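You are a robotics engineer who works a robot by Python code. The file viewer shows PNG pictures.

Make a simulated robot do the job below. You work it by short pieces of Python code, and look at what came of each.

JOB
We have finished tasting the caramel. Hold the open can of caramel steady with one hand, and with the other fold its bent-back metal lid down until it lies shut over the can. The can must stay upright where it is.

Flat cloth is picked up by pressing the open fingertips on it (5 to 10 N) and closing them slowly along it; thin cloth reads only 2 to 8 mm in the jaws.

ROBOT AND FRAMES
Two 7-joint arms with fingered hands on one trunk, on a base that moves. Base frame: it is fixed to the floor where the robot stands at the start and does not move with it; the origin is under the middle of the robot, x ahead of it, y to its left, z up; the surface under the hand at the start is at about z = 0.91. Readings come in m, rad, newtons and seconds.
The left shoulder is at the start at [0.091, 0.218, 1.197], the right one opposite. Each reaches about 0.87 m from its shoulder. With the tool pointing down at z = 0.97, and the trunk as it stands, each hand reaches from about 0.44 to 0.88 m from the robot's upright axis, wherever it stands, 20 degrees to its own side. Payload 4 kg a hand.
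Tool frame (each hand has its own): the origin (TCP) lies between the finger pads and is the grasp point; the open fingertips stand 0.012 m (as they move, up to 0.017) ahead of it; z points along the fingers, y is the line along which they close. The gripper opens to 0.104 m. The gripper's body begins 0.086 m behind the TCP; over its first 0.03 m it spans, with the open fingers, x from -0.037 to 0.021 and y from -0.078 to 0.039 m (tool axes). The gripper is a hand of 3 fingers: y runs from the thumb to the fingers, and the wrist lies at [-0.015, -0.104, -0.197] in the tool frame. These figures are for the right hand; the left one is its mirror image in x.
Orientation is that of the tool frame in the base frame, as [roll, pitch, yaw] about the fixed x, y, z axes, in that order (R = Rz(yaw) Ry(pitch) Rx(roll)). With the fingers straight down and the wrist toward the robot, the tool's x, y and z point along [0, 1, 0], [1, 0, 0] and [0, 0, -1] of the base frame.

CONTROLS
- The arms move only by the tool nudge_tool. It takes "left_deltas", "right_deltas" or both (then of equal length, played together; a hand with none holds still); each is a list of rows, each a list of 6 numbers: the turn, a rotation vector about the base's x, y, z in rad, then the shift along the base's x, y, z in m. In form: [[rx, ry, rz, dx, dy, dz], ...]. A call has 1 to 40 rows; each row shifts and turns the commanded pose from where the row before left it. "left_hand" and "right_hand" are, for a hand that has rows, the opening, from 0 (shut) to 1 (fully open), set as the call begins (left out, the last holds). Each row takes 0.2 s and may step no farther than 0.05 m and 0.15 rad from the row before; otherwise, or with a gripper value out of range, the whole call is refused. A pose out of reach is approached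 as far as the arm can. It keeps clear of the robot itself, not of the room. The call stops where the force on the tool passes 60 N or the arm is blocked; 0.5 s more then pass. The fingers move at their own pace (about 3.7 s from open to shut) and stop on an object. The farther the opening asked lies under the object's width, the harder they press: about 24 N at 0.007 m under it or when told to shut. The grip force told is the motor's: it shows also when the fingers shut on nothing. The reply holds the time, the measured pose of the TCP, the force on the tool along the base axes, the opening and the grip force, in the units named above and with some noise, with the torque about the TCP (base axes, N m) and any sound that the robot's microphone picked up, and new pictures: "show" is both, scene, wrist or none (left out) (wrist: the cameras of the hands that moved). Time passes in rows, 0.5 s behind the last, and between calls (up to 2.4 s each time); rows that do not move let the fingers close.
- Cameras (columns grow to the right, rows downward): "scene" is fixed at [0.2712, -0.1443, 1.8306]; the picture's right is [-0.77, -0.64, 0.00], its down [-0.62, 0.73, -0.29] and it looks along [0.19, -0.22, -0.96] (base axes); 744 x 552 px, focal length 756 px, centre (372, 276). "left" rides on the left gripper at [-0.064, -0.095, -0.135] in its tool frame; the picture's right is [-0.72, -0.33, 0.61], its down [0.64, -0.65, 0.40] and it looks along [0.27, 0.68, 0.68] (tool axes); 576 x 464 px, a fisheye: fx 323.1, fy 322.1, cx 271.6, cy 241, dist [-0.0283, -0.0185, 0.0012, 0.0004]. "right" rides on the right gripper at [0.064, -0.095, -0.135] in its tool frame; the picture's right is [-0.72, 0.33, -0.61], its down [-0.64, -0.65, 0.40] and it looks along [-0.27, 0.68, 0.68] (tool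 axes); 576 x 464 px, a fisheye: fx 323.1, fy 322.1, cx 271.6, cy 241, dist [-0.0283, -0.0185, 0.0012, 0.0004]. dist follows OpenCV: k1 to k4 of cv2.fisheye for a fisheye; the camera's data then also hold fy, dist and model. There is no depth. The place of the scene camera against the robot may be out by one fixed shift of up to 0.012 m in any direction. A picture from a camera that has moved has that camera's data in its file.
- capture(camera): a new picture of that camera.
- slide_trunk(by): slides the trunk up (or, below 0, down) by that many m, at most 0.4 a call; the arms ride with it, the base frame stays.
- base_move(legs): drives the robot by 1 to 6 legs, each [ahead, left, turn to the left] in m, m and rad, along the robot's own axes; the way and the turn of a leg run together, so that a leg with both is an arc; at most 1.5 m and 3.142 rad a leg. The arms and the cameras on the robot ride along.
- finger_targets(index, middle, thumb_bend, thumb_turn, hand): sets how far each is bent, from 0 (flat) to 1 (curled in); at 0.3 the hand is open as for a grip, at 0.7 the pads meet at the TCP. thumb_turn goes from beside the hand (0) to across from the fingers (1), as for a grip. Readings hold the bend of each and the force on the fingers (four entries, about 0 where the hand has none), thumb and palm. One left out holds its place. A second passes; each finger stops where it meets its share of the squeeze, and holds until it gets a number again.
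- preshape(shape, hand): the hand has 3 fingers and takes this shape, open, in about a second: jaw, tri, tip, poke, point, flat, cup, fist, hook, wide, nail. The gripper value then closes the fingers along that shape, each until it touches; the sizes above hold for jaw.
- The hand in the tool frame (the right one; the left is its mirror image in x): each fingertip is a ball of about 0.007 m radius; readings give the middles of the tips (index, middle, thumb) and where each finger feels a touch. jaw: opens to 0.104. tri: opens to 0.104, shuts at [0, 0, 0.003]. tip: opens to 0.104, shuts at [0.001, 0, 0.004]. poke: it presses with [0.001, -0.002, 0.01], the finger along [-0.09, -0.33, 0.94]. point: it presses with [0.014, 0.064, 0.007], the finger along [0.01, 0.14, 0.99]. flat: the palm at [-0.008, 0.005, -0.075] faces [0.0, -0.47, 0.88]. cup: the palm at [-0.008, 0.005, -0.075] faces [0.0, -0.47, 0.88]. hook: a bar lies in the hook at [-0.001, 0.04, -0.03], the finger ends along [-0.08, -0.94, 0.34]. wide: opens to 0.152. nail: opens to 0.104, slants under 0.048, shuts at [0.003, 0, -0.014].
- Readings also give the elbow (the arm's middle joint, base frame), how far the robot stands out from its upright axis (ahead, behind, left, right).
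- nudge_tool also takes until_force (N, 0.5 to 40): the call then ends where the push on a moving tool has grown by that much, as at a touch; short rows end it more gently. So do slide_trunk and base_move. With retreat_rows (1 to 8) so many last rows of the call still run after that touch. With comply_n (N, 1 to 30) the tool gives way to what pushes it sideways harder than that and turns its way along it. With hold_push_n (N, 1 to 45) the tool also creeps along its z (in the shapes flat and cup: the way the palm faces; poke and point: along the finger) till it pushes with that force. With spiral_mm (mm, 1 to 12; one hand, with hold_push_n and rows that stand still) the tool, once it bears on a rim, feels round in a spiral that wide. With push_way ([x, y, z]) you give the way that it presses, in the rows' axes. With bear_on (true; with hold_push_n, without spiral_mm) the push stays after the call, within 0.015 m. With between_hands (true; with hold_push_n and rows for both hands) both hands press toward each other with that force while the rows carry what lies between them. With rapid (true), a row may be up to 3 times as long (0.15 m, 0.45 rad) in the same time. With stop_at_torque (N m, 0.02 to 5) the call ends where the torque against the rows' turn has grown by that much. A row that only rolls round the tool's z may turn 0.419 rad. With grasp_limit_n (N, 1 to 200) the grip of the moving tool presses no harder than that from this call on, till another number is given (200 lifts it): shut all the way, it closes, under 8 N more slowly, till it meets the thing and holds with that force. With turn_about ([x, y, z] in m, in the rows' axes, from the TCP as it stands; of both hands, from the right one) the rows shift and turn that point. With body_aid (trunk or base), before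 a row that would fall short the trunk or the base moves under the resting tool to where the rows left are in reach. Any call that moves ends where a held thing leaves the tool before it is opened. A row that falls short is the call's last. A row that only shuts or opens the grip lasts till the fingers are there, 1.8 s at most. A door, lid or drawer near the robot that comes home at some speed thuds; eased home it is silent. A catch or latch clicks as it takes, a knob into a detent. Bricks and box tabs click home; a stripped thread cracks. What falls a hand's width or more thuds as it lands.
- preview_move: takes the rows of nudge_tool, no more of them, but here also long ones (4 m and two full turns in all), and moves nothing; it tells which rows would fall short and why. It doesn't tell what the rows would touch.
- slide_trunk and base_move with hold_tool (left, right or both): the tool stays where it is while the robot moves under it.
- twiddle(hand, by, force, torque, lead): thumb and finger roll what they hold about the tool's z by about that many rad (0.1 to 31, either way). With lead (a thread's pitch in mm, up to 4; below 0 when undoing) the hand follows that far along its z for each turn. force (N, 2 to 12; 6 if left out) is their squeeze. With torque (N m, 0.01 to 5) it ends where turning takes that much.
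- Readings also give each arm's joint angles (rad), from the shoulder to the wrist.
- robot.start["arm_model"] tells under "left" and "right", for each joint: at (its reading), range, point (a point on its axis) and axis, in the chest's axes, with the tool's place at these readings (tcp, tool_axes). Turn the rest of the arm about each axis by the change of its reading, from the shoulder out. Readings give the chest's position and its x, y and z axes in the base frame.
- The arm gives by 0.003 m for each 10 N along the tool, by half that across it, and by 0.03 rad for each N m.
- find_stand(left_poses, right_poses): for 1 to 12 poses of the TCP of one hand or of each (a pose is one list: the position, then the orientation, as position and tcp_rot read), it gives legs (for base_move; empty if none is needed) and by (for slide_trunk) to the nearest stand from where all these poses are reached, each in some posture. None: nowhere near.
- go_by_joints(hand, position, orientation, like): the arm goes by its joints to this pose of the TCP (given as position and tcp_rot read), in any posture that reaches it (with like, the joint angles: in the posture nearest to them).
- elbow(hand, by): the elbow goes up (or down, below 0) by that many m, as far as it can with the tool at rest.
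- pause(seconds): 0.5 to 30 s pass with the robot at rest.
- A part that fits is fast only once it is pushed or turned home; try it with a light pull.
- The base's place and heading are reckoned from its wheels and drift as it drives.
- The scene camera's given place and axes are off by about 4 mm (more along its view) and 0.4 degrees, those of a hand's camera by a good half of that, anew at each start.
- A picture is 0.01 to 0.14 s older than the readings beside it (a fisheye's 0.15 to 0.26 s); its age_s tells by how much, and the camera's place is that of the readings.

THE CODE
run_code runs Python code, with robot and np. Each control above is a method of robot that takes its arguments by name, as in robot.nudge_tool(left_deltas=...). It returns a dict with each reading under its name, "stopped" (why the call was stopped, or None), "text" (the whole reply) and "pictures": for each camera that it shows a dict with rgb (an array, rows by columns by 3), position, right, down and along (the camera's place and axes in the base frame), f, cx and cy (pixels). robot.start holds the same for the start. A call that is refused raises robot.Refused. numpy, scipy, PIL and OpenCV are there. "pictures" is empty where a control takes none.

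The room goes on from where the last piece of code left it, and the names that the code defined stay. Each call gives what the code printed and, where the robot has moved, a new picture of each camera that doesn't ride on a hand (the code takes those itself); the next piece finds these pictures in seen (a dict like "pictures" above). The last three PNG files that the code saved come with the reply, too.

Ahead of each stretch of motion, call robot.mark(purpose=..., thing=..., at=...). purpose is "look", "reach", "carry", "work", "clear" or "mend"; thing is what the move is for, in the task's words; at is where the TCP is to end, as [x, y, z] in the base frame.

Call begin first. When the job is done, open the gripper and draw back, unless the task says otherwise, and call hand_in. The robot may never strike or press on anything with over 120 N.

Request:
begin()

```text
The code runs in /workdir/runs/start0.
time_s: 0.0
left_position: [0.6056, -0.0833, 1.2613]
left_tcp_rot: [-3.141, -0.002, 1.572]
left_wrist_force: [-0.4, 0.7, 0.5]
left_wrist_torque: [0.01, 0.0, -0.01]
left_opening: 0.1036
left_gripper_force: 0.0
left_shape: jaw
left_bend: [0.3, 0.3, 0.3, 0.97]
left_finger forces: [0.0, 0.0, 0.0, 0.1, 0.1, 0.0]
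left_fingertips: [[-0.006, 0.0583, 0.0036], [0.011, 0.059, 0.004], [0.0002, -0.0584, 0.0018]]
left_joint angles: [1.686, 0.176, -0.443, 1.197, 0.6, -2.016, 0.853]
left_elbow: [0.4009, 0.1475, 1.2396]
right_position: [0.3755, -0.4836, 1.2536]
right_tcp_rot: [-3.14, -0.001, 1.572]
right_wrist_force: [0.6, -0.1, -0.7]
right_wrist_torque: [0.0, 0.01, -0.01]
right_opening: 0.1034
right_gripper_force: 0.0
right_shape: jaw
right_bend: [0.3, 0.3, 0.3, 0.97]
right_finger forces: [0.0, 0.1, 0.1, 0.0, 0.1, 0.1]
right_fingertips: [[0.006, 0.0579, 0.003], [-0.0113, 0.0589, 0.004], [-0.0006, -0.0594, 0.0022]]
right_joint angles: [0.119, 1.517, 0.895, 1.841, 1.602, -1.936, 0.265]
right_elbow: [0.1, -0.5436, 1.1861]
trunk travel left (down, up): [-0.59, 0.35]
robot x, y, heading: [0.0031, 0.0017, -0.004]
stands out: [0.683, 0.305, 0.311, 0.609]
chest position: [0.002, -0.0036, 1.1745]
chest axes: [[1.0, 0.0, -0.0022], [0.0, 1.0, 0.0025], [0.0022, -0.0025, 1.0]]
at 0 s; pictures: scene
```

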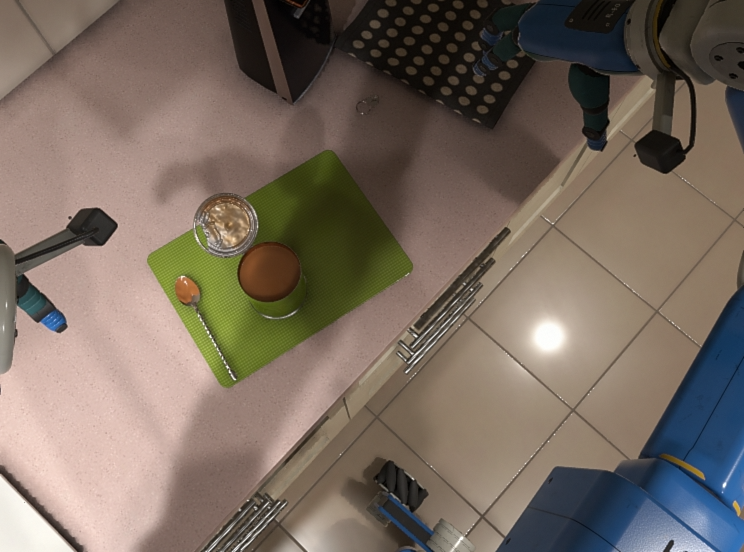

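```python
from PIL import Image
import cv2
print(robot.start.keys())
P={}
for c in ['scene','left','right']:
    r=robot.capture(camera=c)
    p=r['pictures'][c]; P[c]=p
    print(c,{k:v for k,v in p.items() if k!='rgb'})
im=Image.fromarray(P['scene']['rgb'])
im.crop((150,160,350,360)).resize((1000,1000),Image.LANCZOS).save('a.png')
Image.fromarray(P['left']['rgb']).resize((1152,928),Image.LANCZOS).save('l.png')
Image.fromarray(P['right']['rgb']).resize((1152,928),Image.LANCZOS).save('r.png')
print(robot.start['arm_model'])
```

```text
dict_keys(['stopped', 'text', 'time_s', 'left_position', 'left_tcp_rot', 'left_wrist_force', 'left_wrist_torque', 'left_opening', 'left_gripper_force', 'left_shape', 'left_bend', 'left_finger forces', 'left_fingertips', 'left_joint angles', 'left_elbow', 'right_position', 'right_tcp_rot', 'right_wrist_force', 'right_wrist_torque', 'right_opening', 'right_gripper_force', 'right_shape', 'right_bend', 'right_finger forces', 'right_fingertips', 'right_joint angles', 'right_elbow', 'trunk travel left (down, up)', 'robot x, y, heading', 'stands out', 'chest position', 'chest axes', 'pictures', 'arm_model'])
scene {'position': array([ 0.2712, -0.1443,  1.8306]), 'right': array([-0.7662, -0.6426,  0.    ]), 'down': array([-0.6154,  0.7337, -0.2881]), 'along': array([ 0.1851, -0.2207, -0.9576]), 'f': 756.3, 'cx': 372.0, 'cy': 276.0, 'age_s': 0.109}
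left {'position': array([ 0.513 , -0.1483,  1.3974]), 'right': array([-0.3253, -0.7194, -0.6138]), 'down': array([-0.6541,  0.6399, -0.4034]), 'along': array([ 0.683 ,  0.2703, -0.6786]), 'f': 323.1, 'cx': 271.6, 'cy': 241.0, 'fy': 322.1, 'dist': array([-0.0283, -0.0185,  0.0012,  0.0004]), 'model': 'fisheye', 'age_s': 0.207}
right {'position': array([ 0.2815, -0.4201,  1.389 ]), 'right': array([ 0.3272, -0.7188,  0.6134]), 'down': array([-0.653 , -0.6413, -0.403 ]), 'along': array([ 0.683 , -0.2686, -0.6793]), 'f': 323.1, 'cx': 271.6, 'cy': 241.0, 'fy': 322.1, 'dist': array([-0.0283, -0.0185,  0.0012,  0.0004]), 'model': 'fisheye', 'age_s': 0.239}
{'left': {'at': [1.68634, 0.17575, -0.44331, 1.1966, 0.5997, -2.0162, 0.85416], 'range': [[-1.15192, 2.96706], [-0.40143, 2.56563], [-2.56563, 2.56563], [0.03491, 2.51327], [-2.86234, 2.86234], [-2.00713, 2.00713], [-3.00197, 3.00197]], 'point': [[0.0674, 0.1579, 0.0006], [0.0879, 0.2212, 0.0226], [0.1825, 0.2066, 0.0298], [0.3985, 0.1525, 0.0684], [0.4495, 0.0861, 0.1347], [0.4957, -0.0613, 0.2879], [0.529, -0.0614, 0.244]], 'axis': [[0.0007, -0.9561, -0.2931], [-0.1174, -0.2912, 0.9494], [-0.9855, 0.1521, -0.0752], [-0.0603, -0.7283, -0.6827], [-0.2126, 0.6776, -0.7041], [-0.6002, -0.6591, -0.4531], [-0.6043, 0.0025, 0.7968]], 'slides': [False, False, False, False, False, False, False], 'tcp': [0.6008, -0.0771, 0.091], 'tool_axes': [[-0.0009, 1.0, -0.0039], [1.0, 0.0009, 0.0031], [0.0031, -0.0039, -1.0]]}, 'right': {'at': [0.11798, 1.51652, 0.8957, 1.84167, 1.60239, -1.93592, 0.26494], 'range': [[-1.15192, 2.96706], [-0.40143, 2.56563], [-2.56563, 2.56563], [0.03491, 2.51327], [-2.86234, 2.86234], [-2.00713, 2.00713], [-3.00197, 3.00197]], 'point': [[0.0674, -0.1521, 0.0014], [0.0698, -0.222, 0.0017], [0.0737, -0.3178, -0.003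], [0.0989, -0.542, 0.0113], [0.1558, -0.5456, 0.1015], [0.265, -0.4917, 0.2818], [0.2983, -0.4918, 0.238]], 'axis': [[-0.0007, -0.9546, 0.2979], [-0.9928, -0.0351, -0.1146], [0.041, -0.9979, -0.0493], [-0.8454, -0.0609, 0.5306], [0.5022, 0.2479, 0.8285], [0.2085, -0.9645, 0.1622], [0.6046, -0.0032, -0.7965]], 'slides': [False, False, False, False, False, False, False], 'tcp': [0.3702, -0.4773, 0.0849], 'tool_axes': [[0.0001, 1.0, -0.0039], [1.0, -0.0001, 0.0035], [0.0035, -0.0039, -1.0]]}}
at 0 s; pictures: a.png, l.png, r.png
```

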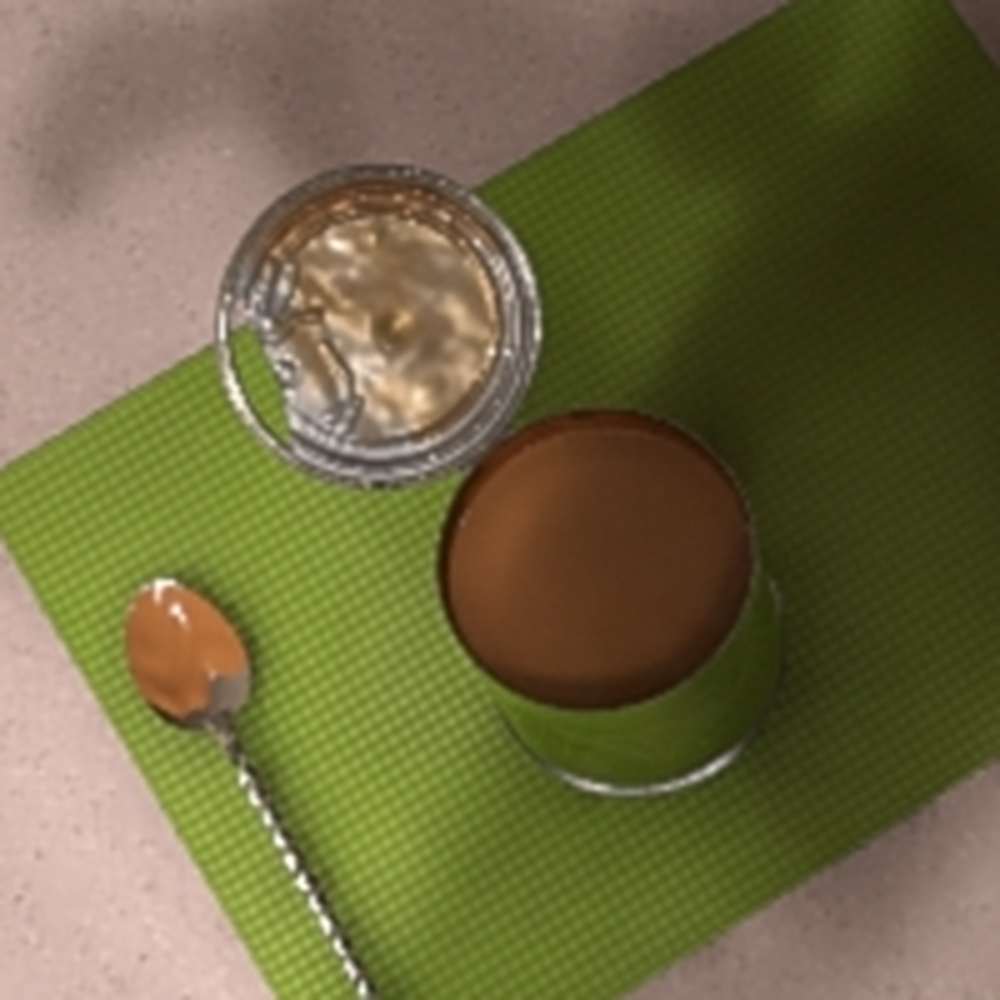

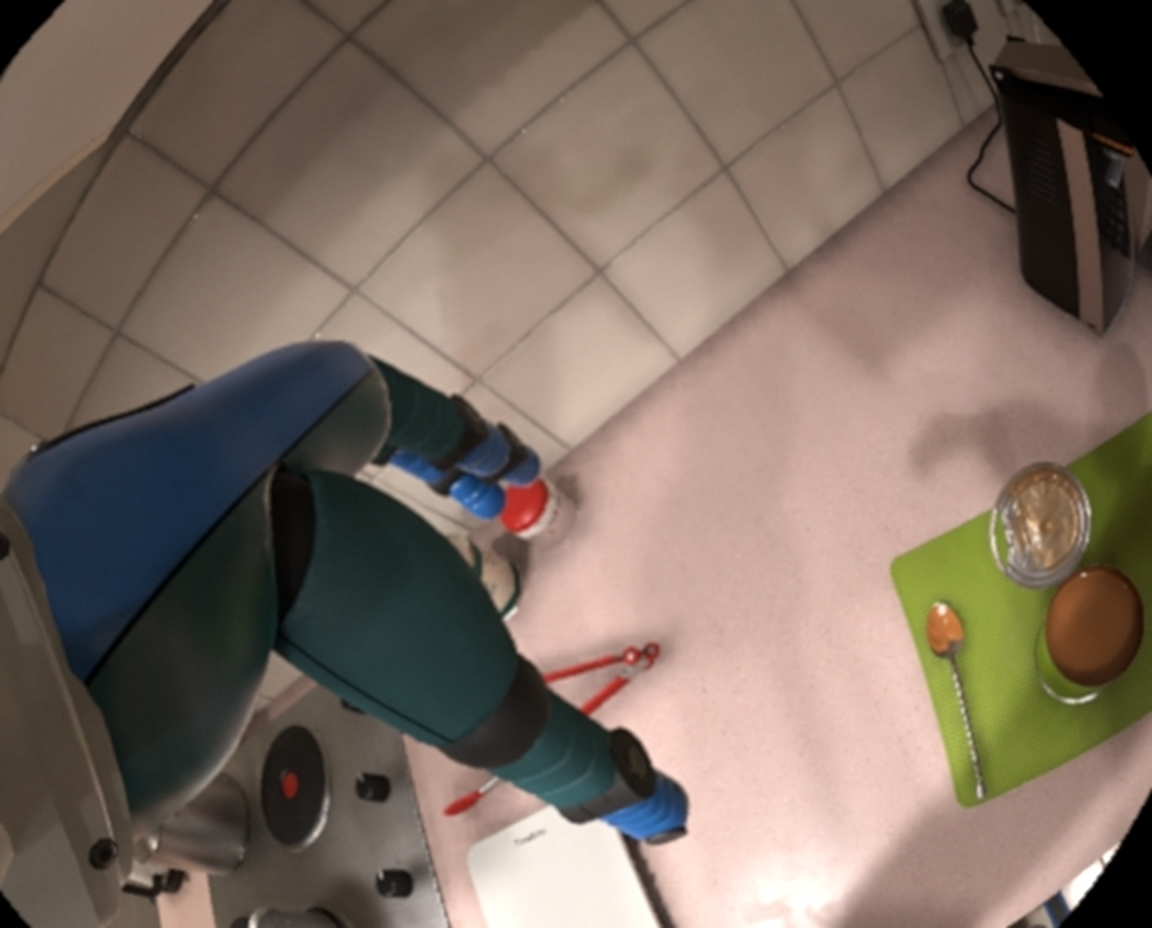

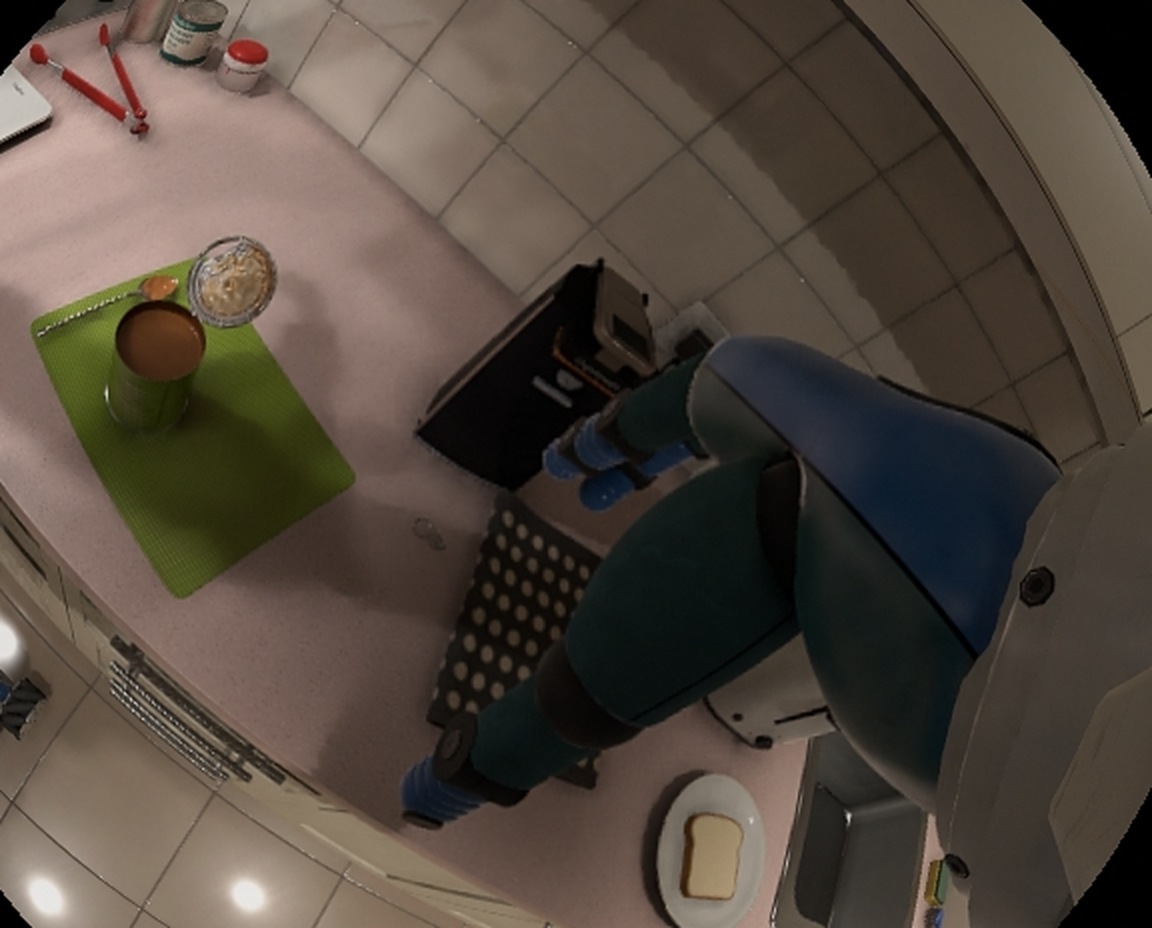

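```python
def avg(c,n=6):
    L=[robot.capture(camera=c)['pictures'][c] for _ in range(n)]
    p=dict(L[-1]); p['rgb']=np.mean([x['rgb'].astype(float) for x in L],0).astype(np.uint8); return p
for c in P: P[c]=avg(c)
def crop(p,box,s,name,gamma=0.75):
    a=(255*(p['rgb']/255.)**gamma).astype(np.uint8)
    im=Image.fromarray(a).crop(box); im=im.resize((im.width*s,im.height*s),Image.BICUBIC); im.save(name); return im
crop(P['scene'],(180,180,330,330),7,'a.png')
crop(P['left'],(466,220,576,360),7,'l.png')
crop(P['right'],(35,105,155,230),8,'r.png')
```

```text
at 0 s; pictures: a.png, l.png, r.png
```

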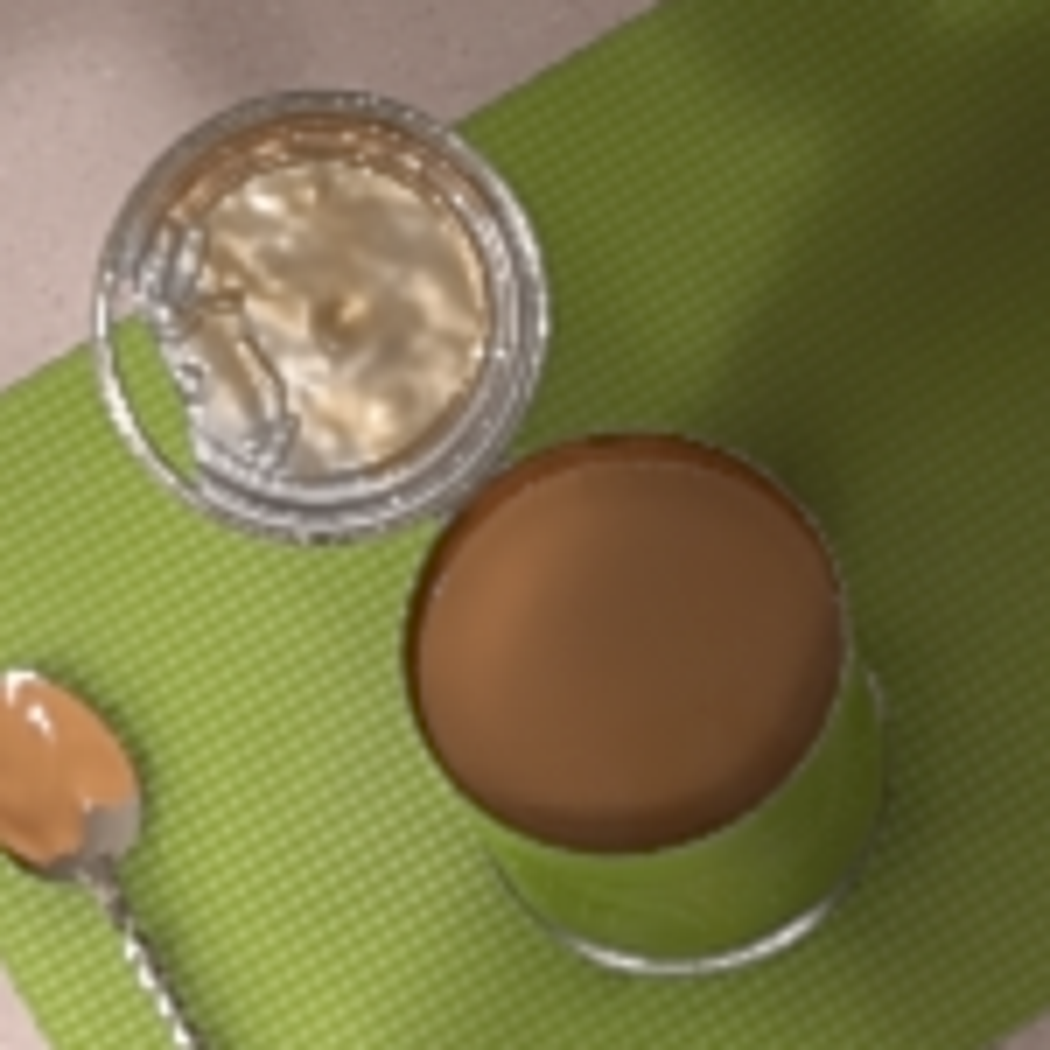

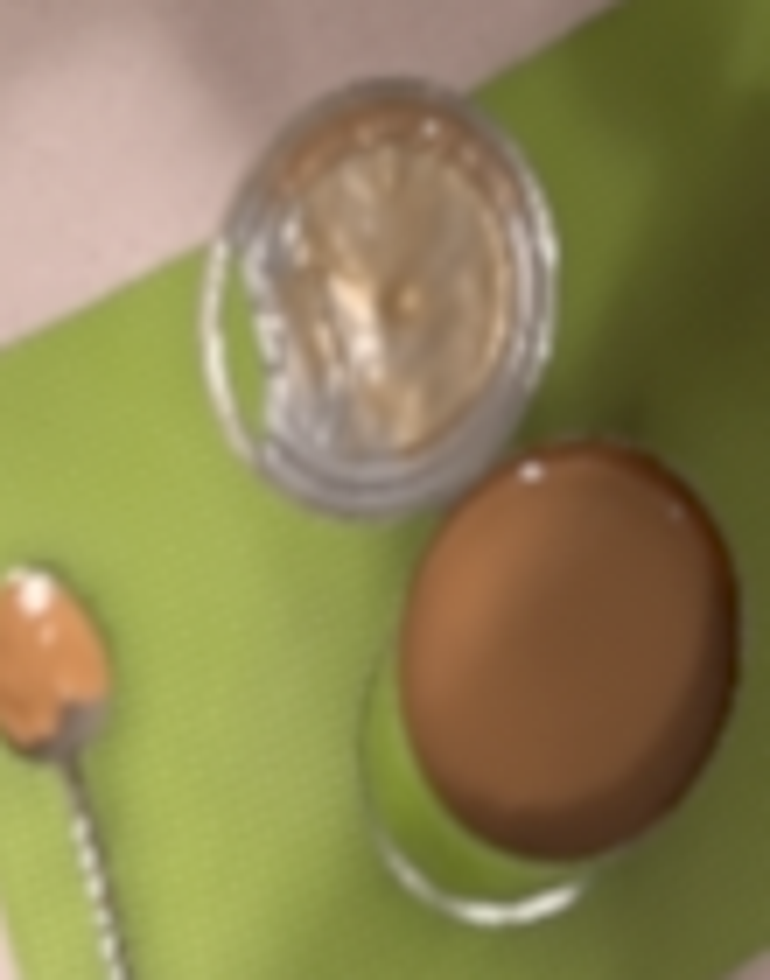

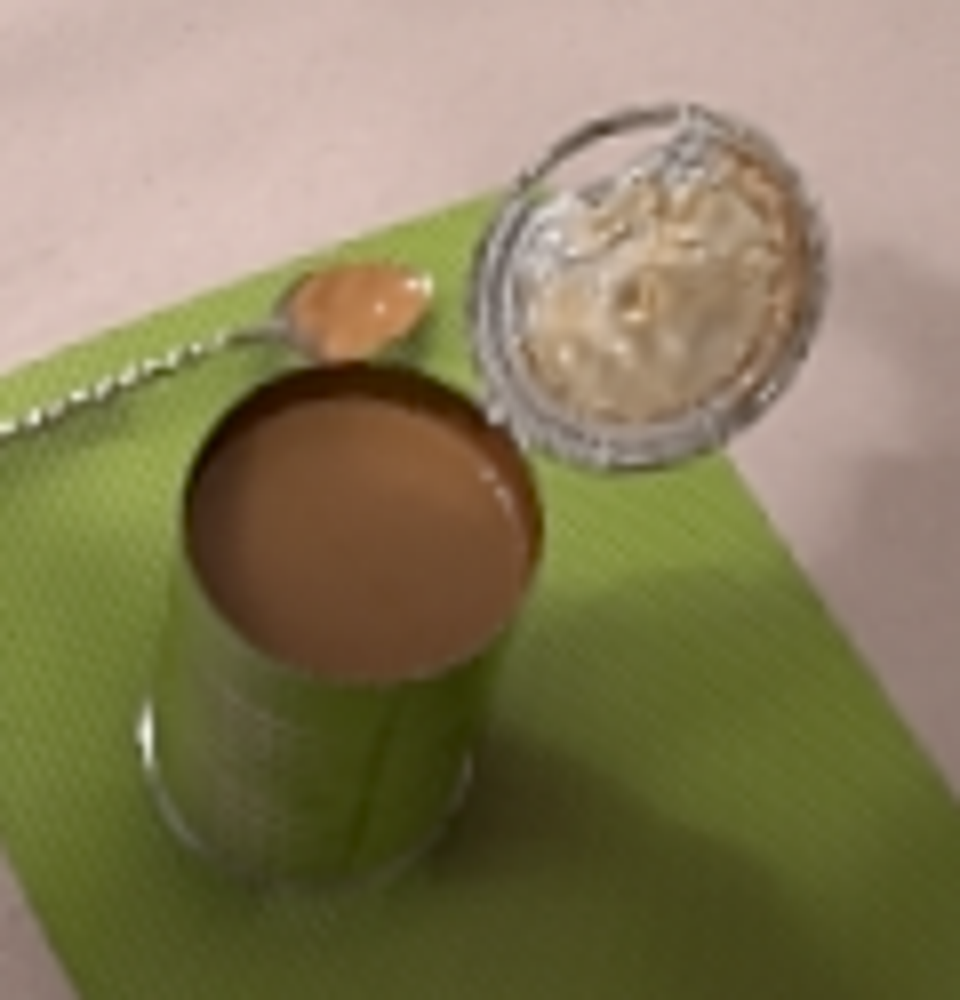

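```python
from scipy.optimize import least_squares
from scipy.spatial.transform import Rotation as Rot
def proj(p,X):
    X=np.atleast_2d(X)-p['position']
    x=X@p['right']; y=X@p['down']; z=X@p['along']
    if p.get('model')=='fisheye':
        r=np.hypot(x,y); th=np.arctan2(r,z); k=p['dist']
        td=th*(1+k[0]*th**2+k[1]*th**4+k[2]*th**6+k[3]*th**8)
        return np.c_[p['cx']+p['f']*td*x/r,p['cy']+p['fy']*td*y/r]
    return np.c_[p['cx']+p['f']*x/z,p['cy']+p['f']*y/z]
def ray(p,u,v):
    if p.get('model')=='fisheye':
        a=(u-p['cx'])/p['f']; b=(v-p['cy'])/p['fy']; td=np.hypot(a,b); th=td;k=p['dist']
        for _ in range(30): th=td/(1+k[0]*th**2+k[1]*th**4+k[2]*th**6+k[3]*th**8)
        d=np.array([np.sin(th)*a/td,np.sin(th)*b/td,np.cos(th)])
    else: d=np.array([(u-p['cx'])/p['f'],(v-p['cy'])/p['f'],1])
    d=d[0]*p['right']+d[1]*p['down']+d[2]*p['along']; return d/np.linalg.norm(d)
def onz(p,u,v,z):
    d=ray(p,u,v); return p['position']+d*(z-p['position'][2])/d[2]
def tri(obs):
    A=np.zeros((3,3));b=np.zeros(3)
    for p,u,v in obs:
        d=ray(p,u,v);M=np.eye(3)-np.outer(d,d);A+=M;b+=M@p['position']
    X=np.linalg.solve(A,b); return X,[np.round(proj(p,X)[0]-[u,v],1) for p,u,v in obs]
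def un(pts,box,s): return np.array(pts,float)/s+np.array(box[:2])-0.5
B={'scene':((180,180),7),'left':((466,220),7),'right':((35,105),8)}
rim={'scene':[(630,432),(720,446),(800,515),(845,620),(825,730),(740,820),(610,857),(500,825),(425,740),(403,645),(440,535),(520,460)],
'left':[(585,437),(670,465),(725,545),(741,630),(715,750),(640,835),(555,862),(470,830),(415,740),(400,650),(430,535),(500,460)],
'right':[(350,360),(440,378),(515,440),(544,520),(515,615),(450,668),(370,686),(280,665),(205,590),(183,515),(210,425),(270,378)]}
lid={'scene':[(320,88),(430,112),(515,195),(550,315),(520,435),(430,522),(320,547),(200,510),(120,425),(95,320),(125,205),(210,118)],
'left':[(395,73),(470,100),(535,185),(558,280),(540,390),(460,495),(365,521),(280,490),(220,420),(200,330),(225,215),(300,110)],
'right':[(680,102),(760,130),(815,200),(829,270),(800,370),(720,450),(630,474),(540,450),(485,390),(468,310),(505,205),(590,122)]}
bot={'scene':[(670,976),(760,962),(830,915),(570,945),(500,870),(884,720)],
'left':[(500,926),(570,908),(420,895),(380,845),(360,750)],
'right':[(137,735),(150,790),(190,850),(470,785),(440,835),(320,895)]}
def circ(c,n,r,N=360):
    n=np.array(n,float);n/=np.linalg.norm(n);a=np.cross(n,[0.3,1,0.1]);a/=np.linalg.norm(a);b=np.cross(n,a)
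    t=np.linspace(0,2*np.pi,N);return c+r*(np.outer(np.cos(t),a)+np.outer(np.sin(t),b))
def cres(p,pts,c,n,r):
    n=np.array(n,float);o=[]
    for u,v in pts:
        d=ray(p,u,v);t=((c-p['position'])@n)/(d@n);o.append(np.linalg.norm(p['position']+t*d-c)-r)
    return np.array(o)*1000
def nrm(a,b): return np.array([np.sin(a)*np.cos(b),np.sin(a)*np.sin(b),np.cos(a)])
for cams in [['scene','left','right'],['left','right'],['scene','right'],['scene','left']]:
    s=least_squares(lambda x:np.concatenate([cres(P[c],un(rim[c],*B[c]),x[:3],[0,0,1],x[3]) for c in cams]),[.5,-.27,1.0,.037]);print(cams,'rim',s.x.round(4),np.std(s.fun).round(2))
    s=least_squares(lambda x:np.concatenate([cres(P[c],un(bot[c],*B[c]),x[:3],[0,0,1],x[3]) for c in cams]),[.52,-.27,.91,.037]);print('bot',s.x.round(4),np.std(s.fun).round(2))
    s=least_squares(lambda x:np.concatenate([cres(P[c],un(lid[c],*B[c]),x[:3],nrm(x[4],x[5]),x[3]) for c in cams]),[.58,-.27,1.03,.037,.6,3.1]);print('lid',s.x.round(4),np.degrees(s.x[4:]),np.std(s.fun).round(2))
print(tri([(P[c],*un([q],*B[c])[0]) for c,q in [('scene',(335,318)),('left',(398,300)),('right',(637,297))]]))
```

```text
['scene', 'left', 'right'] rim [ 0.5286 -0.2609  0.9935  0.0367] 2.12
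bot [ 0.5267 -0.2608  0.9225  0.0388] 2.59
lid [ 0.5972 -0.267   1.0139  0.0378  0.5826  3.0295] [ 33.37885775 173.57633569] 2.4
['left', 'right'] rim [ 0.5294 -0.2588  0.9914  0.0368] 0.6
bot [ 0.528  -0.2587  0.9207  0.0398] 0.84
lid [ 0.5982 -0.2648  1.0121  0.038   0.5808  3.0066] [ 33.27518993 172.26382052] 0.77
['scene', 'right'] rim [ 0.5255 -0.2634  1.0001  0.0362] 0.88
bot [ 0.5237 -0.2632  0.9255  0.0368] 0.64
lid [ 0.5928 -0.2695  1.021   0.0372  0.592   3.0389] [ 33.92090733 174.11764368] 1.24
['scene', 'left'] rim [ 0.5305 -0.2637  0.9823  0.0375] 2.23
bot [ 0.5273 -0.2614  0.9241  0.0396] 3.18
lid [ 0.607  -0.2736  0.9863  0.0394  0.2832  1.8854] [ 16.22529427 108.0235785 ] 1.96
(array([ 0.59589508, -0.26833023,  1.01282331]), [array([-2.2,  3.1]), array([ 1.7, -0.8]), array([1.4, 0.2])])
at 0 s; pictures: none, as the robot has not moved
```

```python
pts={'matFL':{'scene':(147.5,259),'left':(445.5,281),'right':None},
 'matNL':{'scene':(225,387.5),'left':(481,403),'right':(15,162)},
 'spoonEnd':{'scene':(235,379),'left':(490,398),'right':(19,167)},
 'spoonBowl':{'scene':(187,290),'left':(472,314),'right':(79,143.5)},
 'matNR':{'scene':(412.5,269),'right':(90,298.5)},
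 'matFR':{'scene':(331,149.5),'right':(177.5,240.5)},
 'ring':{'scene':(367,104),'right':(214,266)},
 'coffeeCorner':{'scene':(292,104),'left':(550,167),'right':(208,216)}}
def sc(sh):
    q=dict(P['scene']);q['position']=q['position']+sh;return {'scene':q,'left':P['left'],'right':P['right']}
def f(x):
    Q=sc(x[:3]);o=[]
    for c in Q:
        o+= [cres(Q[c],un(rim[c],*B[c]),x[3:6],[0,0,1],x[6]),cres(Q[c],un(bot[c],*B[c]),np.r_[x[3:5],x[7]],[0,0,1],x[8]),cres(Q[c],un(lid[c],*B[c]),x[9:12],nrm(x[13],x[14]),x[12])]
    return np.concatenate(o+[x[:3]*100])
s=least_squares(f,[0,0,0,.529,-.26,.99,.037,.92,.038,.598,-.265,1.012,.038,.58,3.0]);x=s.x
print(x.round(4),np.degrees(x[13:]),np.std(s.fun))
Q=sc(x[:3]); SH=x[:3].copy()
for k,v in pts.items():
    print(k,tri([(Q[c],*q) for c,q in v.items() if q]))
for k,q in {'edge1':(560,170),'edge2':(200,545),'edge3':(400,335),'coffeeL':(240,68),'coffeeR':(335,45),'towel':(493,127),'scale':(0,468)}.items(): print(k,onz(Q['scene'],*q,0.915).round(3))
for q in [(290,220),(395,135),(490,58)]: print('wall',onz(Q['left'],*q,0.915).round(3))
for q in [(145,45),(220,110),(260,147)]: print('wall',onz(Q['right'],*q,0.915).round(3))
print('coffee top',tri([(Q['left'],497,35),(Q['right'],287,133)]))
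```

```text
[-1.1000e-03  7.4000e-03  4.0000e-03  5.2900e-01 -2.5860e-01  9.9170e-01
  3.6800e-02  9.1630e-01  3.9100e-02  5.9820e-01 -2.6490e-01  1.0122e+00
  3.8000e-02  5.7750e-01  3.0172e+00] [ 33.08830297 172.87438798] 0.7271641327418142
matFL (array([ 0.68979487, -0.1829266 ,  0.89862002]), [array([ 0.1, -0.2]), array([-0.1,  0.2])])
matNL (array([ 0.4953309 , -0.12571009,  0.90797362]), [array([ 0.3, -0. ]), array([ 0.1, -1. ]), array([-0.7, -0.1])])
spoonEnd (array([ 0.49316166, -0.14099048,  0.91005143]), [array([-0.2, -0.2]), array([ 0.4, -1.4]), array([-1.2,  0.1])])
spoonBowl (array([ 0.61464612, -0.18436363,  0.91560382]), [array([-0.1,  0.2]), array([ 0.1, -0.4]), array([-0.2,  0. ])])
matNR (array([ 0.4180318 , -0.39208717,  0.90882651]), [array([-1., -2.]), array([-1.5,  0.9])])
matFR (array([ 0.60293804, -0.44853192,  0.91569584]), [array([-0. ,  0.2]), array([ 0.1, -0. ])])
ring (array([ 0.60723203, -0.52819545,  0.92225891]), [array([-0.1,  0.6]), array([ 0.4, -0. ])])
coffeeCorner (array([ 0.68947327, -0.465099  ,  0.91718386]), [array([-1.2, -0.5]), array([ 0.5, -0.4]), array([-0.6,  0.4])])
edge1 [ 0.351 -0.621  0.915]
edge2 [0.392 0.025 0.915]
edge3 [ 0.372 -0.313  0.915]
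coffeeL [ 0.781 -0.462  0.915]
coffeeR [ 0.704 -0.574  0.915]
towel [ 0.458 -0.615  0.915]
scale [0.632 0.114 0.915]
wall [ 1.009 -0.017  0.915]
wall [ 0.991 -0.311  0.915]
wall [ 0.972 -0.646  0.915]
wall [ 1.001 -0.013  0.915]
wall [ 0.993 -0.314  0.915]
wall [ 0.99  -0.46   0.915]
coffee top (array([ 0.77383856, -0.4656497 ,  1.13211428]), [array([3.2, 7.6]), array([ 6., -3.])])
at 0 s; pictures: none, as the robot has not moved
```

```python
C=np.array([0.529,-0.2586,0.9917]); RC=0.037
def Rof(r,h): return Rot.from_euler('xyz',r[h+'_tcp_rot'])
def Pof(r,h): return np.array(r[h+'_position'])
def frame(z,y):
    z=np.array(z,float);z/=np.linalg.norm(z);y=np.array(y,float);y-=z*(y@z);y/=np.linalg.norm(y)
    return Rot.from_matrix(np.c_[np.cross(y,z),y,z])
def rows_of(poses):
    return [list(map(float,np.r_[(b[1]*a[1].inv()).as_rotvec(),b[0]-a[0]])) for a,b in zip(poses[:-1],poses[1:])]
def bez(cp,t):
    cp=[np.array(c,float) for c in cp]
    while len(cp)>1: cp=[a*(1-t)+b*t for a,b in zip(cp[:-1],cp[1:])]
    return cp[0]
def path(cp,R0,R1,n,rend=1.0,ease=0.7):
    rv=(R1*R0.inv()).as_rotvec();o=[]
    e=lambda t:(1-ease)*t+ease*(3*t*t-2*t**3)
    for i in range(n+1):
        t=i/n;o.append((bez(cp,e(t)),Rot.from_rotvec(rv*e(min(1,t/rend)))*R0))
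    return o
def mx(rows):
    a=np.array(rows);return np.linalg.norm(a[:,:3],axis=1).max().round(3),np.linalg.norm(a[:,3:],axis=1).max().round(3)
az,pt=np.radians(65),np.radians(22)
hd=np.array([np.cos(az),np.sin(az),0])
RG=frame(hd*np.cos(pt)+[0,0,-np.sin(pt)],[np.sin(az),-np.cos(az),0])
G=np.r_[C[:2],0.950]+0.006*hd
PRE=G-0.085*RG.as_matrix()[:,2]
S=robot.start
pr=path([Pof(S,'right'),PRE-0.07*RG.as_matrix()[:,2]+[0,0,0.03],PRE],Rof(S,'right'),RG,15,0.9)
rr=rows_of(pr);print(G,PRE,mx(rr))
pv=robot.preview_move(right_deltas=rr+rows_of(path([PRE,G],RG,RG,6)));print(pv['text'])
print('wrist',G+RG.apply([-0.015,-0.104,-0.197]),'cam',G+RG.apply([0.064,-0.095,-0.135]))
la=np.radians(-6);U=np.array([np.cos(la),np.sin(la),0]);V=np.array([-np.sin(la),np.cos(la),0]);Z=np.array([0,0,1.])
def RL(p): p=np.radians(p);return frame(-V*np.cos(p)-Z*np.sin(p),U)
a=np.array([0.585,-0.19,1.01]);b=np.array([0.578,-0.255,0.995]);c=np.array([0.535,-0.255,1.047]);d=np.array([0.475,-0.255,1.005])
ll=rows_of(path([Pof(S,'left'),a],Rof(S,'left'),RL(10),15))+rows_of([(a,RL(10)),(b,RL(10)),(c,RL(20)),(d,RL(55))])
print(robot.preview_move(left_deltas=ll)['text'])
```

```text
[ 0.53153571 -0.25316215  0.95      ] [ 0.4982289  -0.32458884  0.98184156] (np.float64(0.125), np.float64(0.034))
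every row is in reach
right fingertips at the last pose, as now bent (base frame): [[0.585, -0.272, 0.957], [0.584, -0.277, 0.941], [0.478, -0.225, 0.952]]
wrist [ 0.35771153 -0.37984433  1.00988974] cam [ 0.40266962 -0.30472723  1.05991166]
every row is in reach
left fingertips at the last pose, as now bent (base frame): [[0.532, -0.267, 1.007], [0.534, -0.254, 0.997], [0.416, -0.249, 1.005]]
at 0 s; pictures: scene
```

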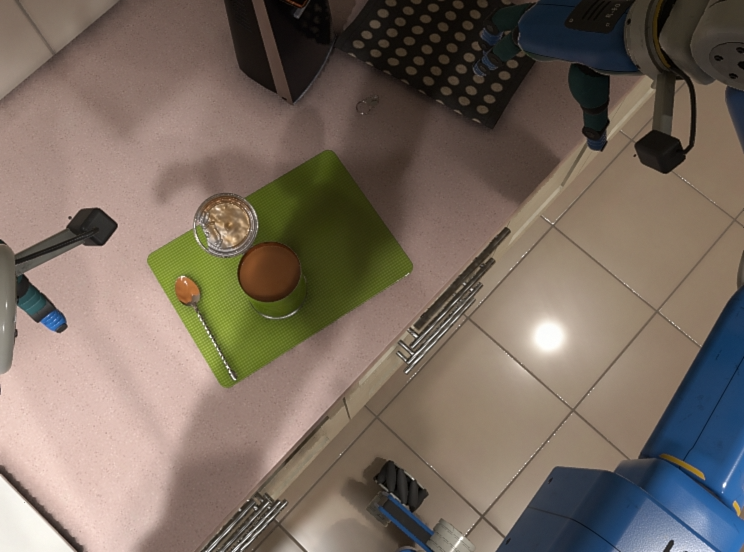

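```python
robot.mark(purpose="reach",thing="can of caramel",at=G.round(4).tolist())
r=robot.nudge_tool(right_deltas=rr,right_hand=1.0)
print(r['text'])
cmdR=pr[-1]
LC=np.array([0.5982,-0.2649,1.0122]);LN=nrm(0.5775,3.0172)
def overlay(p,name,circles,s=2,box=None,gamma=0.75,pts=()):
    a=(255*(p['rgb']/255.)**gamma).astype(np.uint8)
    if box is None: box=(0,0,a.shape[1],a.shape[0])
    im=np.array(Image.fromarray(a).crop(box).resize(((box[2]-box[0])*s,(box[3]-box[1])*s),Image.BICUBIC))
    for c,n,rad in circles:
        for q in (proj(p,circ(c,n,rad,40))+0.5-box[:2])*s: cv2.circle(im,(int(q[0]),int(q[1])),1,(255,0,0),-1)
    for X in pts:
        q=(proj(p,X)[0]+0.5-box[:2])*s; cv2.circle(im,(int(q[0]),int(q[1])),3,(255,255,0),-1)
    Image.fromarray(im).save(name)
def tips(r,h): return Pof(r,h)+Rof(r,h).apply(np.array(r[h+'_fingertips']))
R1=avg('right',4)
cs=[(C,[0,0,1],RC),(np.r_[C[:2],0.9163],[0,0,1],0.039),(LC,LN,0.038)]
overlay(R1,'r.png',cs,pts=tips(r,'right'))
L1=avg('left',4);overlay(L1,'l.png',cs,pts=tips(r,'right'))
```

```text
time_s: 4.2
left_position: [0.6055, -0.0834, 1.2611]
left_tcp_rot: [-3.141, -0.002, 1.572]
left_wrist_force: [0.8, -0.8, -0.5]
left_wrist_torque: [0.02, -0.01, 0.0]
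left_opening: 0.1036
left_gripper_force: 0.1
left_shape: jaw
left_bend: [0.3, 0.3, 0.3, 0.97]
left_finger forces: [0.0, 0.1, 0.1, 0.0, 0.1, 0.0]
left_fingertips: [[-0.006, 0.0583, 0.0036], [0.011, 0.059, 0.004], [0.0002, -0.0584, 0.0018]]
left_joint angles: [1.684, 0.173, -0.445, 1.197, 0.599, -2.016, 0.855]
left_elbow: [0.3989, 0.1477, 1.2431]
right_position: [0.4979, -0.3243, 0.9845]
right_tcp_rot: [3.139, -1.183, 1.132]
right_wrist_force: [0.1, 0.6, 0.2]
right_wrist_torque: [0.0, 0.02, 0.02]
right_opening: 0.1038
right_gripper_force: 0.1
right_shape: jaw
right_bend: [0.3, 0.3, 0.3, 0.97]
right_finger forces: [0.0, 0.1, 0.1, 0.0, 0.1, 0.0]
right_fingertips: [[0.006, 0.0579, 0.003], [-0.0113, 0.0589, 0.004], [-0.0006, -0.0594, 0.0022]]
right_joint angles: [-0.182, 0.517, 0.457, 2.133, 1.299, -0.998, 0.742]
right_elbow: [0.0345, -0.395, 0.9051]
right joints allow a turn about the tool's z of: [2.967, -3.491]
trunk travel left (down, up): [-0.59, 0.35]
robot x, y, heading: [0.0031, 0.0017, -0.004]
stands out: [0.682, 0.305, 0.312, 0.509]
chest position: [0.003, -0.0027, 1.1764]
chest axes: [[1.0, 0.0, -0.0022], [0.0, 1.0, 0.0018], [0.0022, -0.0018, 1.0]]
at 4 s; pictures: scene, r.png, l.png
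```

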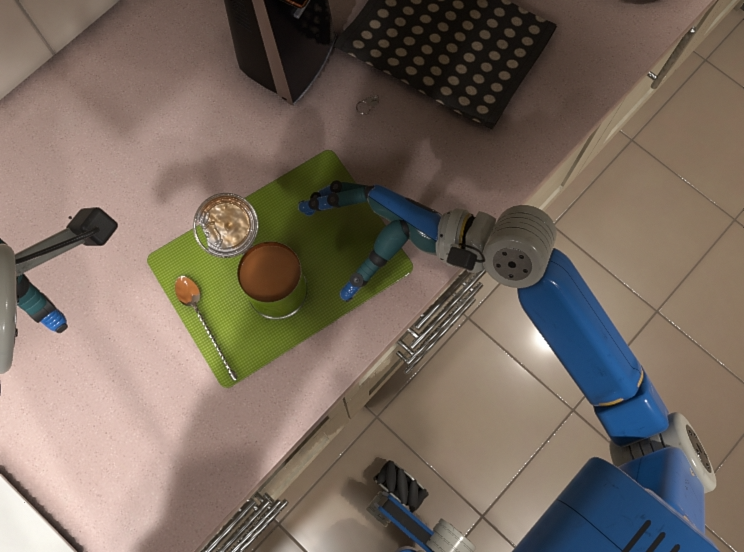

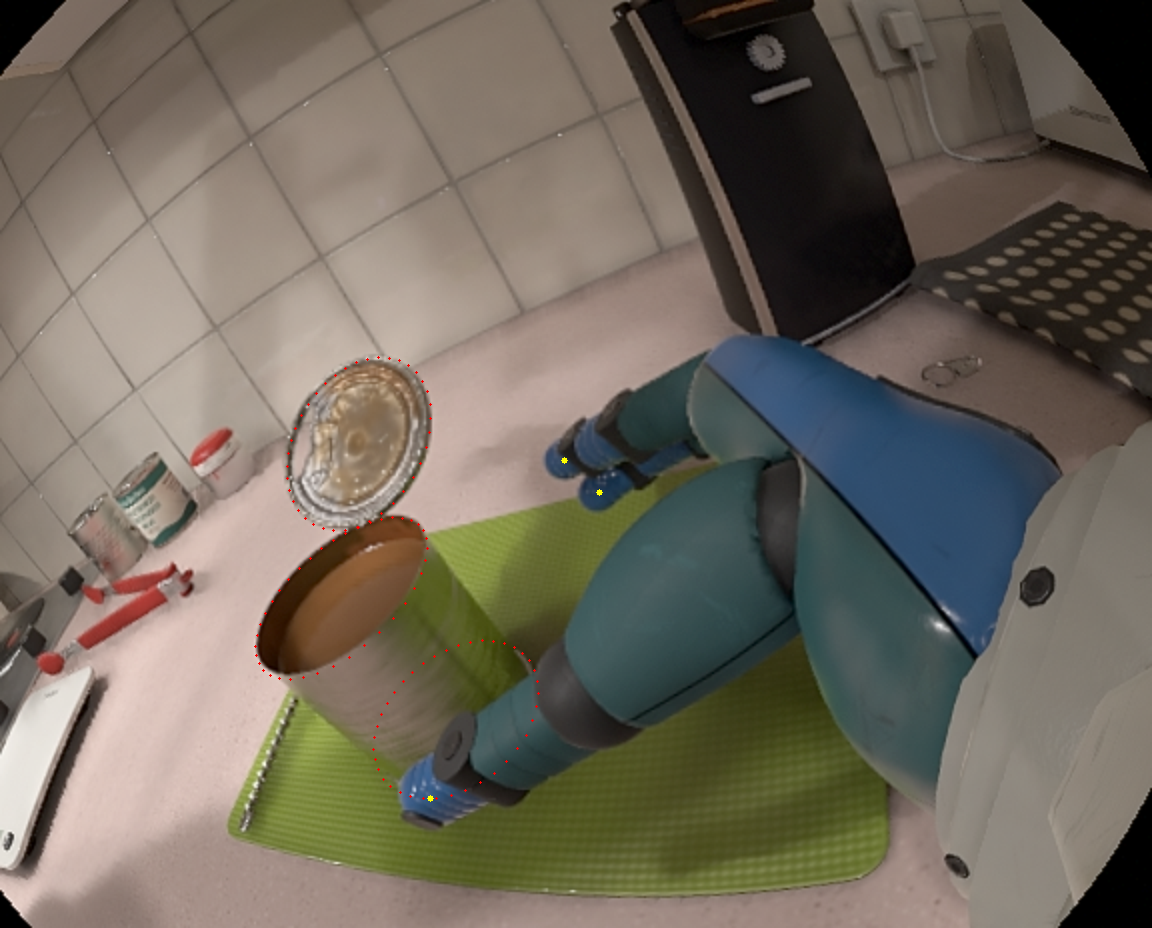

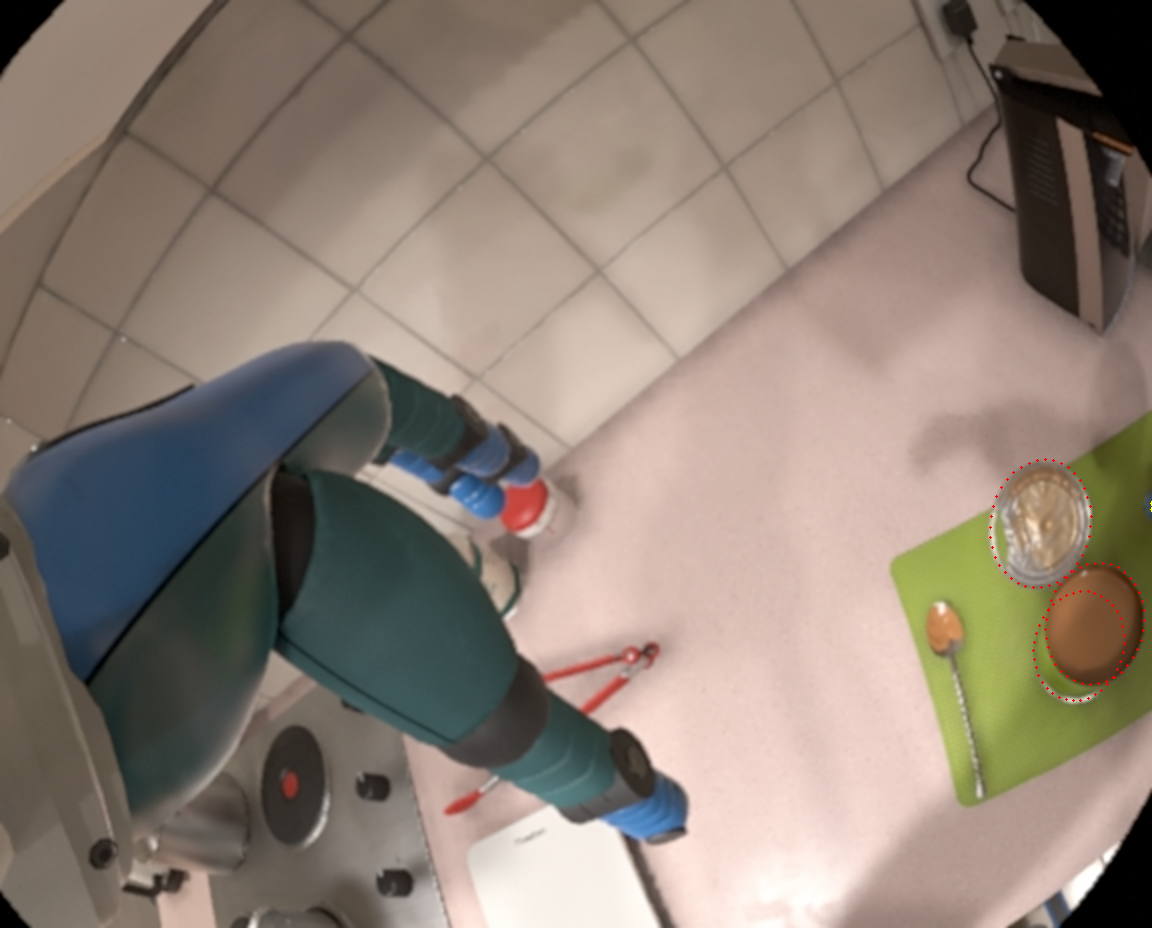

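```python
def brief(r,h):
    print(h,'stopped',r['stopped'],'t',r['time_s'])
    for k in r:
        if k.startswith(h) and 'joints allow' not in k: print('  ',k,r[k])
    for k in r:
        if 'sound' in k or 'heard' in k: print(k,r[k])
G2=G+[0,0,-0.001]
robot.mark(purpose="reach",thing="can of caramel",at=G.round(4).tolist())
r=robot.nudge_tool(right_deltas=rows_of(path([PRE,G2],RG,RG,8)))
brief(r,'right')
if r['stopped'] is None and max(r['right_finger forces'])<1.0 and np.linalg.norm(Pof(r,'right')[:2]-G[:2])<0.003:
    r=robot.nudge_tool(right_deltas=[[0]*6]*2,right_hand=0.0,grasp_limit_n=15)
    print(r['text'])
R2=avg('right',4);overlay(R2,'r.png',cs,pts=tips(r,'right'))
L2=avg('left',4);overlay(L2,'l.png',cs,s=6,box=(426,210,576,400),pts=tips(r,'right'))
```

```text
right stopped None t 6.1
   right_position [0.5313, -0.2523, 0.9513]
   right_tcp_rot [-3.14, -1.185, 1.129]
   right_wrist_force [-0.1, -1.1, -0.4]
   right_wrist_torque [0.0, -0.01, 0.0]
   right_opening 0.1038
   right_gripper_force 0.0
   right_shape jaw
   right_bend [0.3, 0.3, 0.3, 0.97]
   right_finger forces [0.1, 0.1, 0.0, 0.1, 0.0, 0.1]
   right_fingertips [[0.006, 0.0579, 0.003], [-0.0113, 0.0589, 0.004], [-0.0006, -0.0594, 0.0022]]
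   right_joint angles [-0.113, 0.405, 0.25, 2.129, 1.045, -0.918, 0.815]
   right_elbow [0.0598, -0.3575, 0.8843]
time_s: 8.2
left_position: [0.6057, -0.0831, 1.2611]
left_tcp_rot: [-3.141, -0.002, 1.572]
left_wrist_force: [-1.2, -0.3, -1.4]
left_mean force: [-0.12, 0.2, -0.04]
left_wrist_torque: [0.02, -0.01, 0.03]
left_opening: 0.1036
left_gripper_force: 0.0
left_shape: jaw
left_bend: [0.3, 0.3, 0.3, 0.97]
left_finger forces: [0.0, 0.0, 0.1, 0.0, 0.0, 0.0]
left_fingertips: [[-0.006, 0.0583, 0.0036], [0.011, 0.059, 0.004], [0.0002, -0.0584, 0.0018]]
left_joint angles: [1.684, 0.173, -0.447, 1.197, 0.599, -2.016, 0.855]
left_elbow: [0.3989, 0.1477, 1.2431]
right_position: [0.5314, -0.2521, 0.9514]
right_tcp_rot: [-3.14, -1.185, 1.129]
right_wrist_force: [0.8, 0.7, 1.2]
right_mean force: [-0.02, 0.03, 0.06]
right_wrist_torque: [0.0, -0.05, -0.01]
right_opening: 0.065
right_gripper_force: 15.0
right_shape: jaw
right_bend: [0.45, 0.43, 0.46, 0.99]
right_finger forces: [10.4, 5.1, 0.0, 0.1, 14.9, 0.1]
right_fingertips: [[0.006, 0.0395, 0.0039], [-0.0103, 0.0422, 0.0042], [-0.0001, -0.0396, 0.0028]]
right_touch: [[0.0051, 0.0364, 0.0031], [-0.0113, 0.0368, 0.0027], [0.0003, -0.0352, -0.0002]]
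right_joint angles: [-0.113, 0.405, 0.25, 2.131, 1.045, -0.918, 0.815]
right_elbow: [0.0598, -0.3575, 0.8843]
right joints allow a turn about the tool's z of: [2.269, -3.491]
trunk travel left (down, up): [-0.59, 0.35]
robot x, y, heading: [0.0031, 0.0017, -0.004]
stands out: [0.683, 0.305, 0.313, 0.436]
chest position: [0.0016, -0.0024, 1.1766]
chest axes: [[1.0, 0.0, -0.0025], [0.0, 1.0, 0.0014], [0.0025, -0.0014, 1.0]]
at 8 s; pictures: scene, r.png, l.png
```

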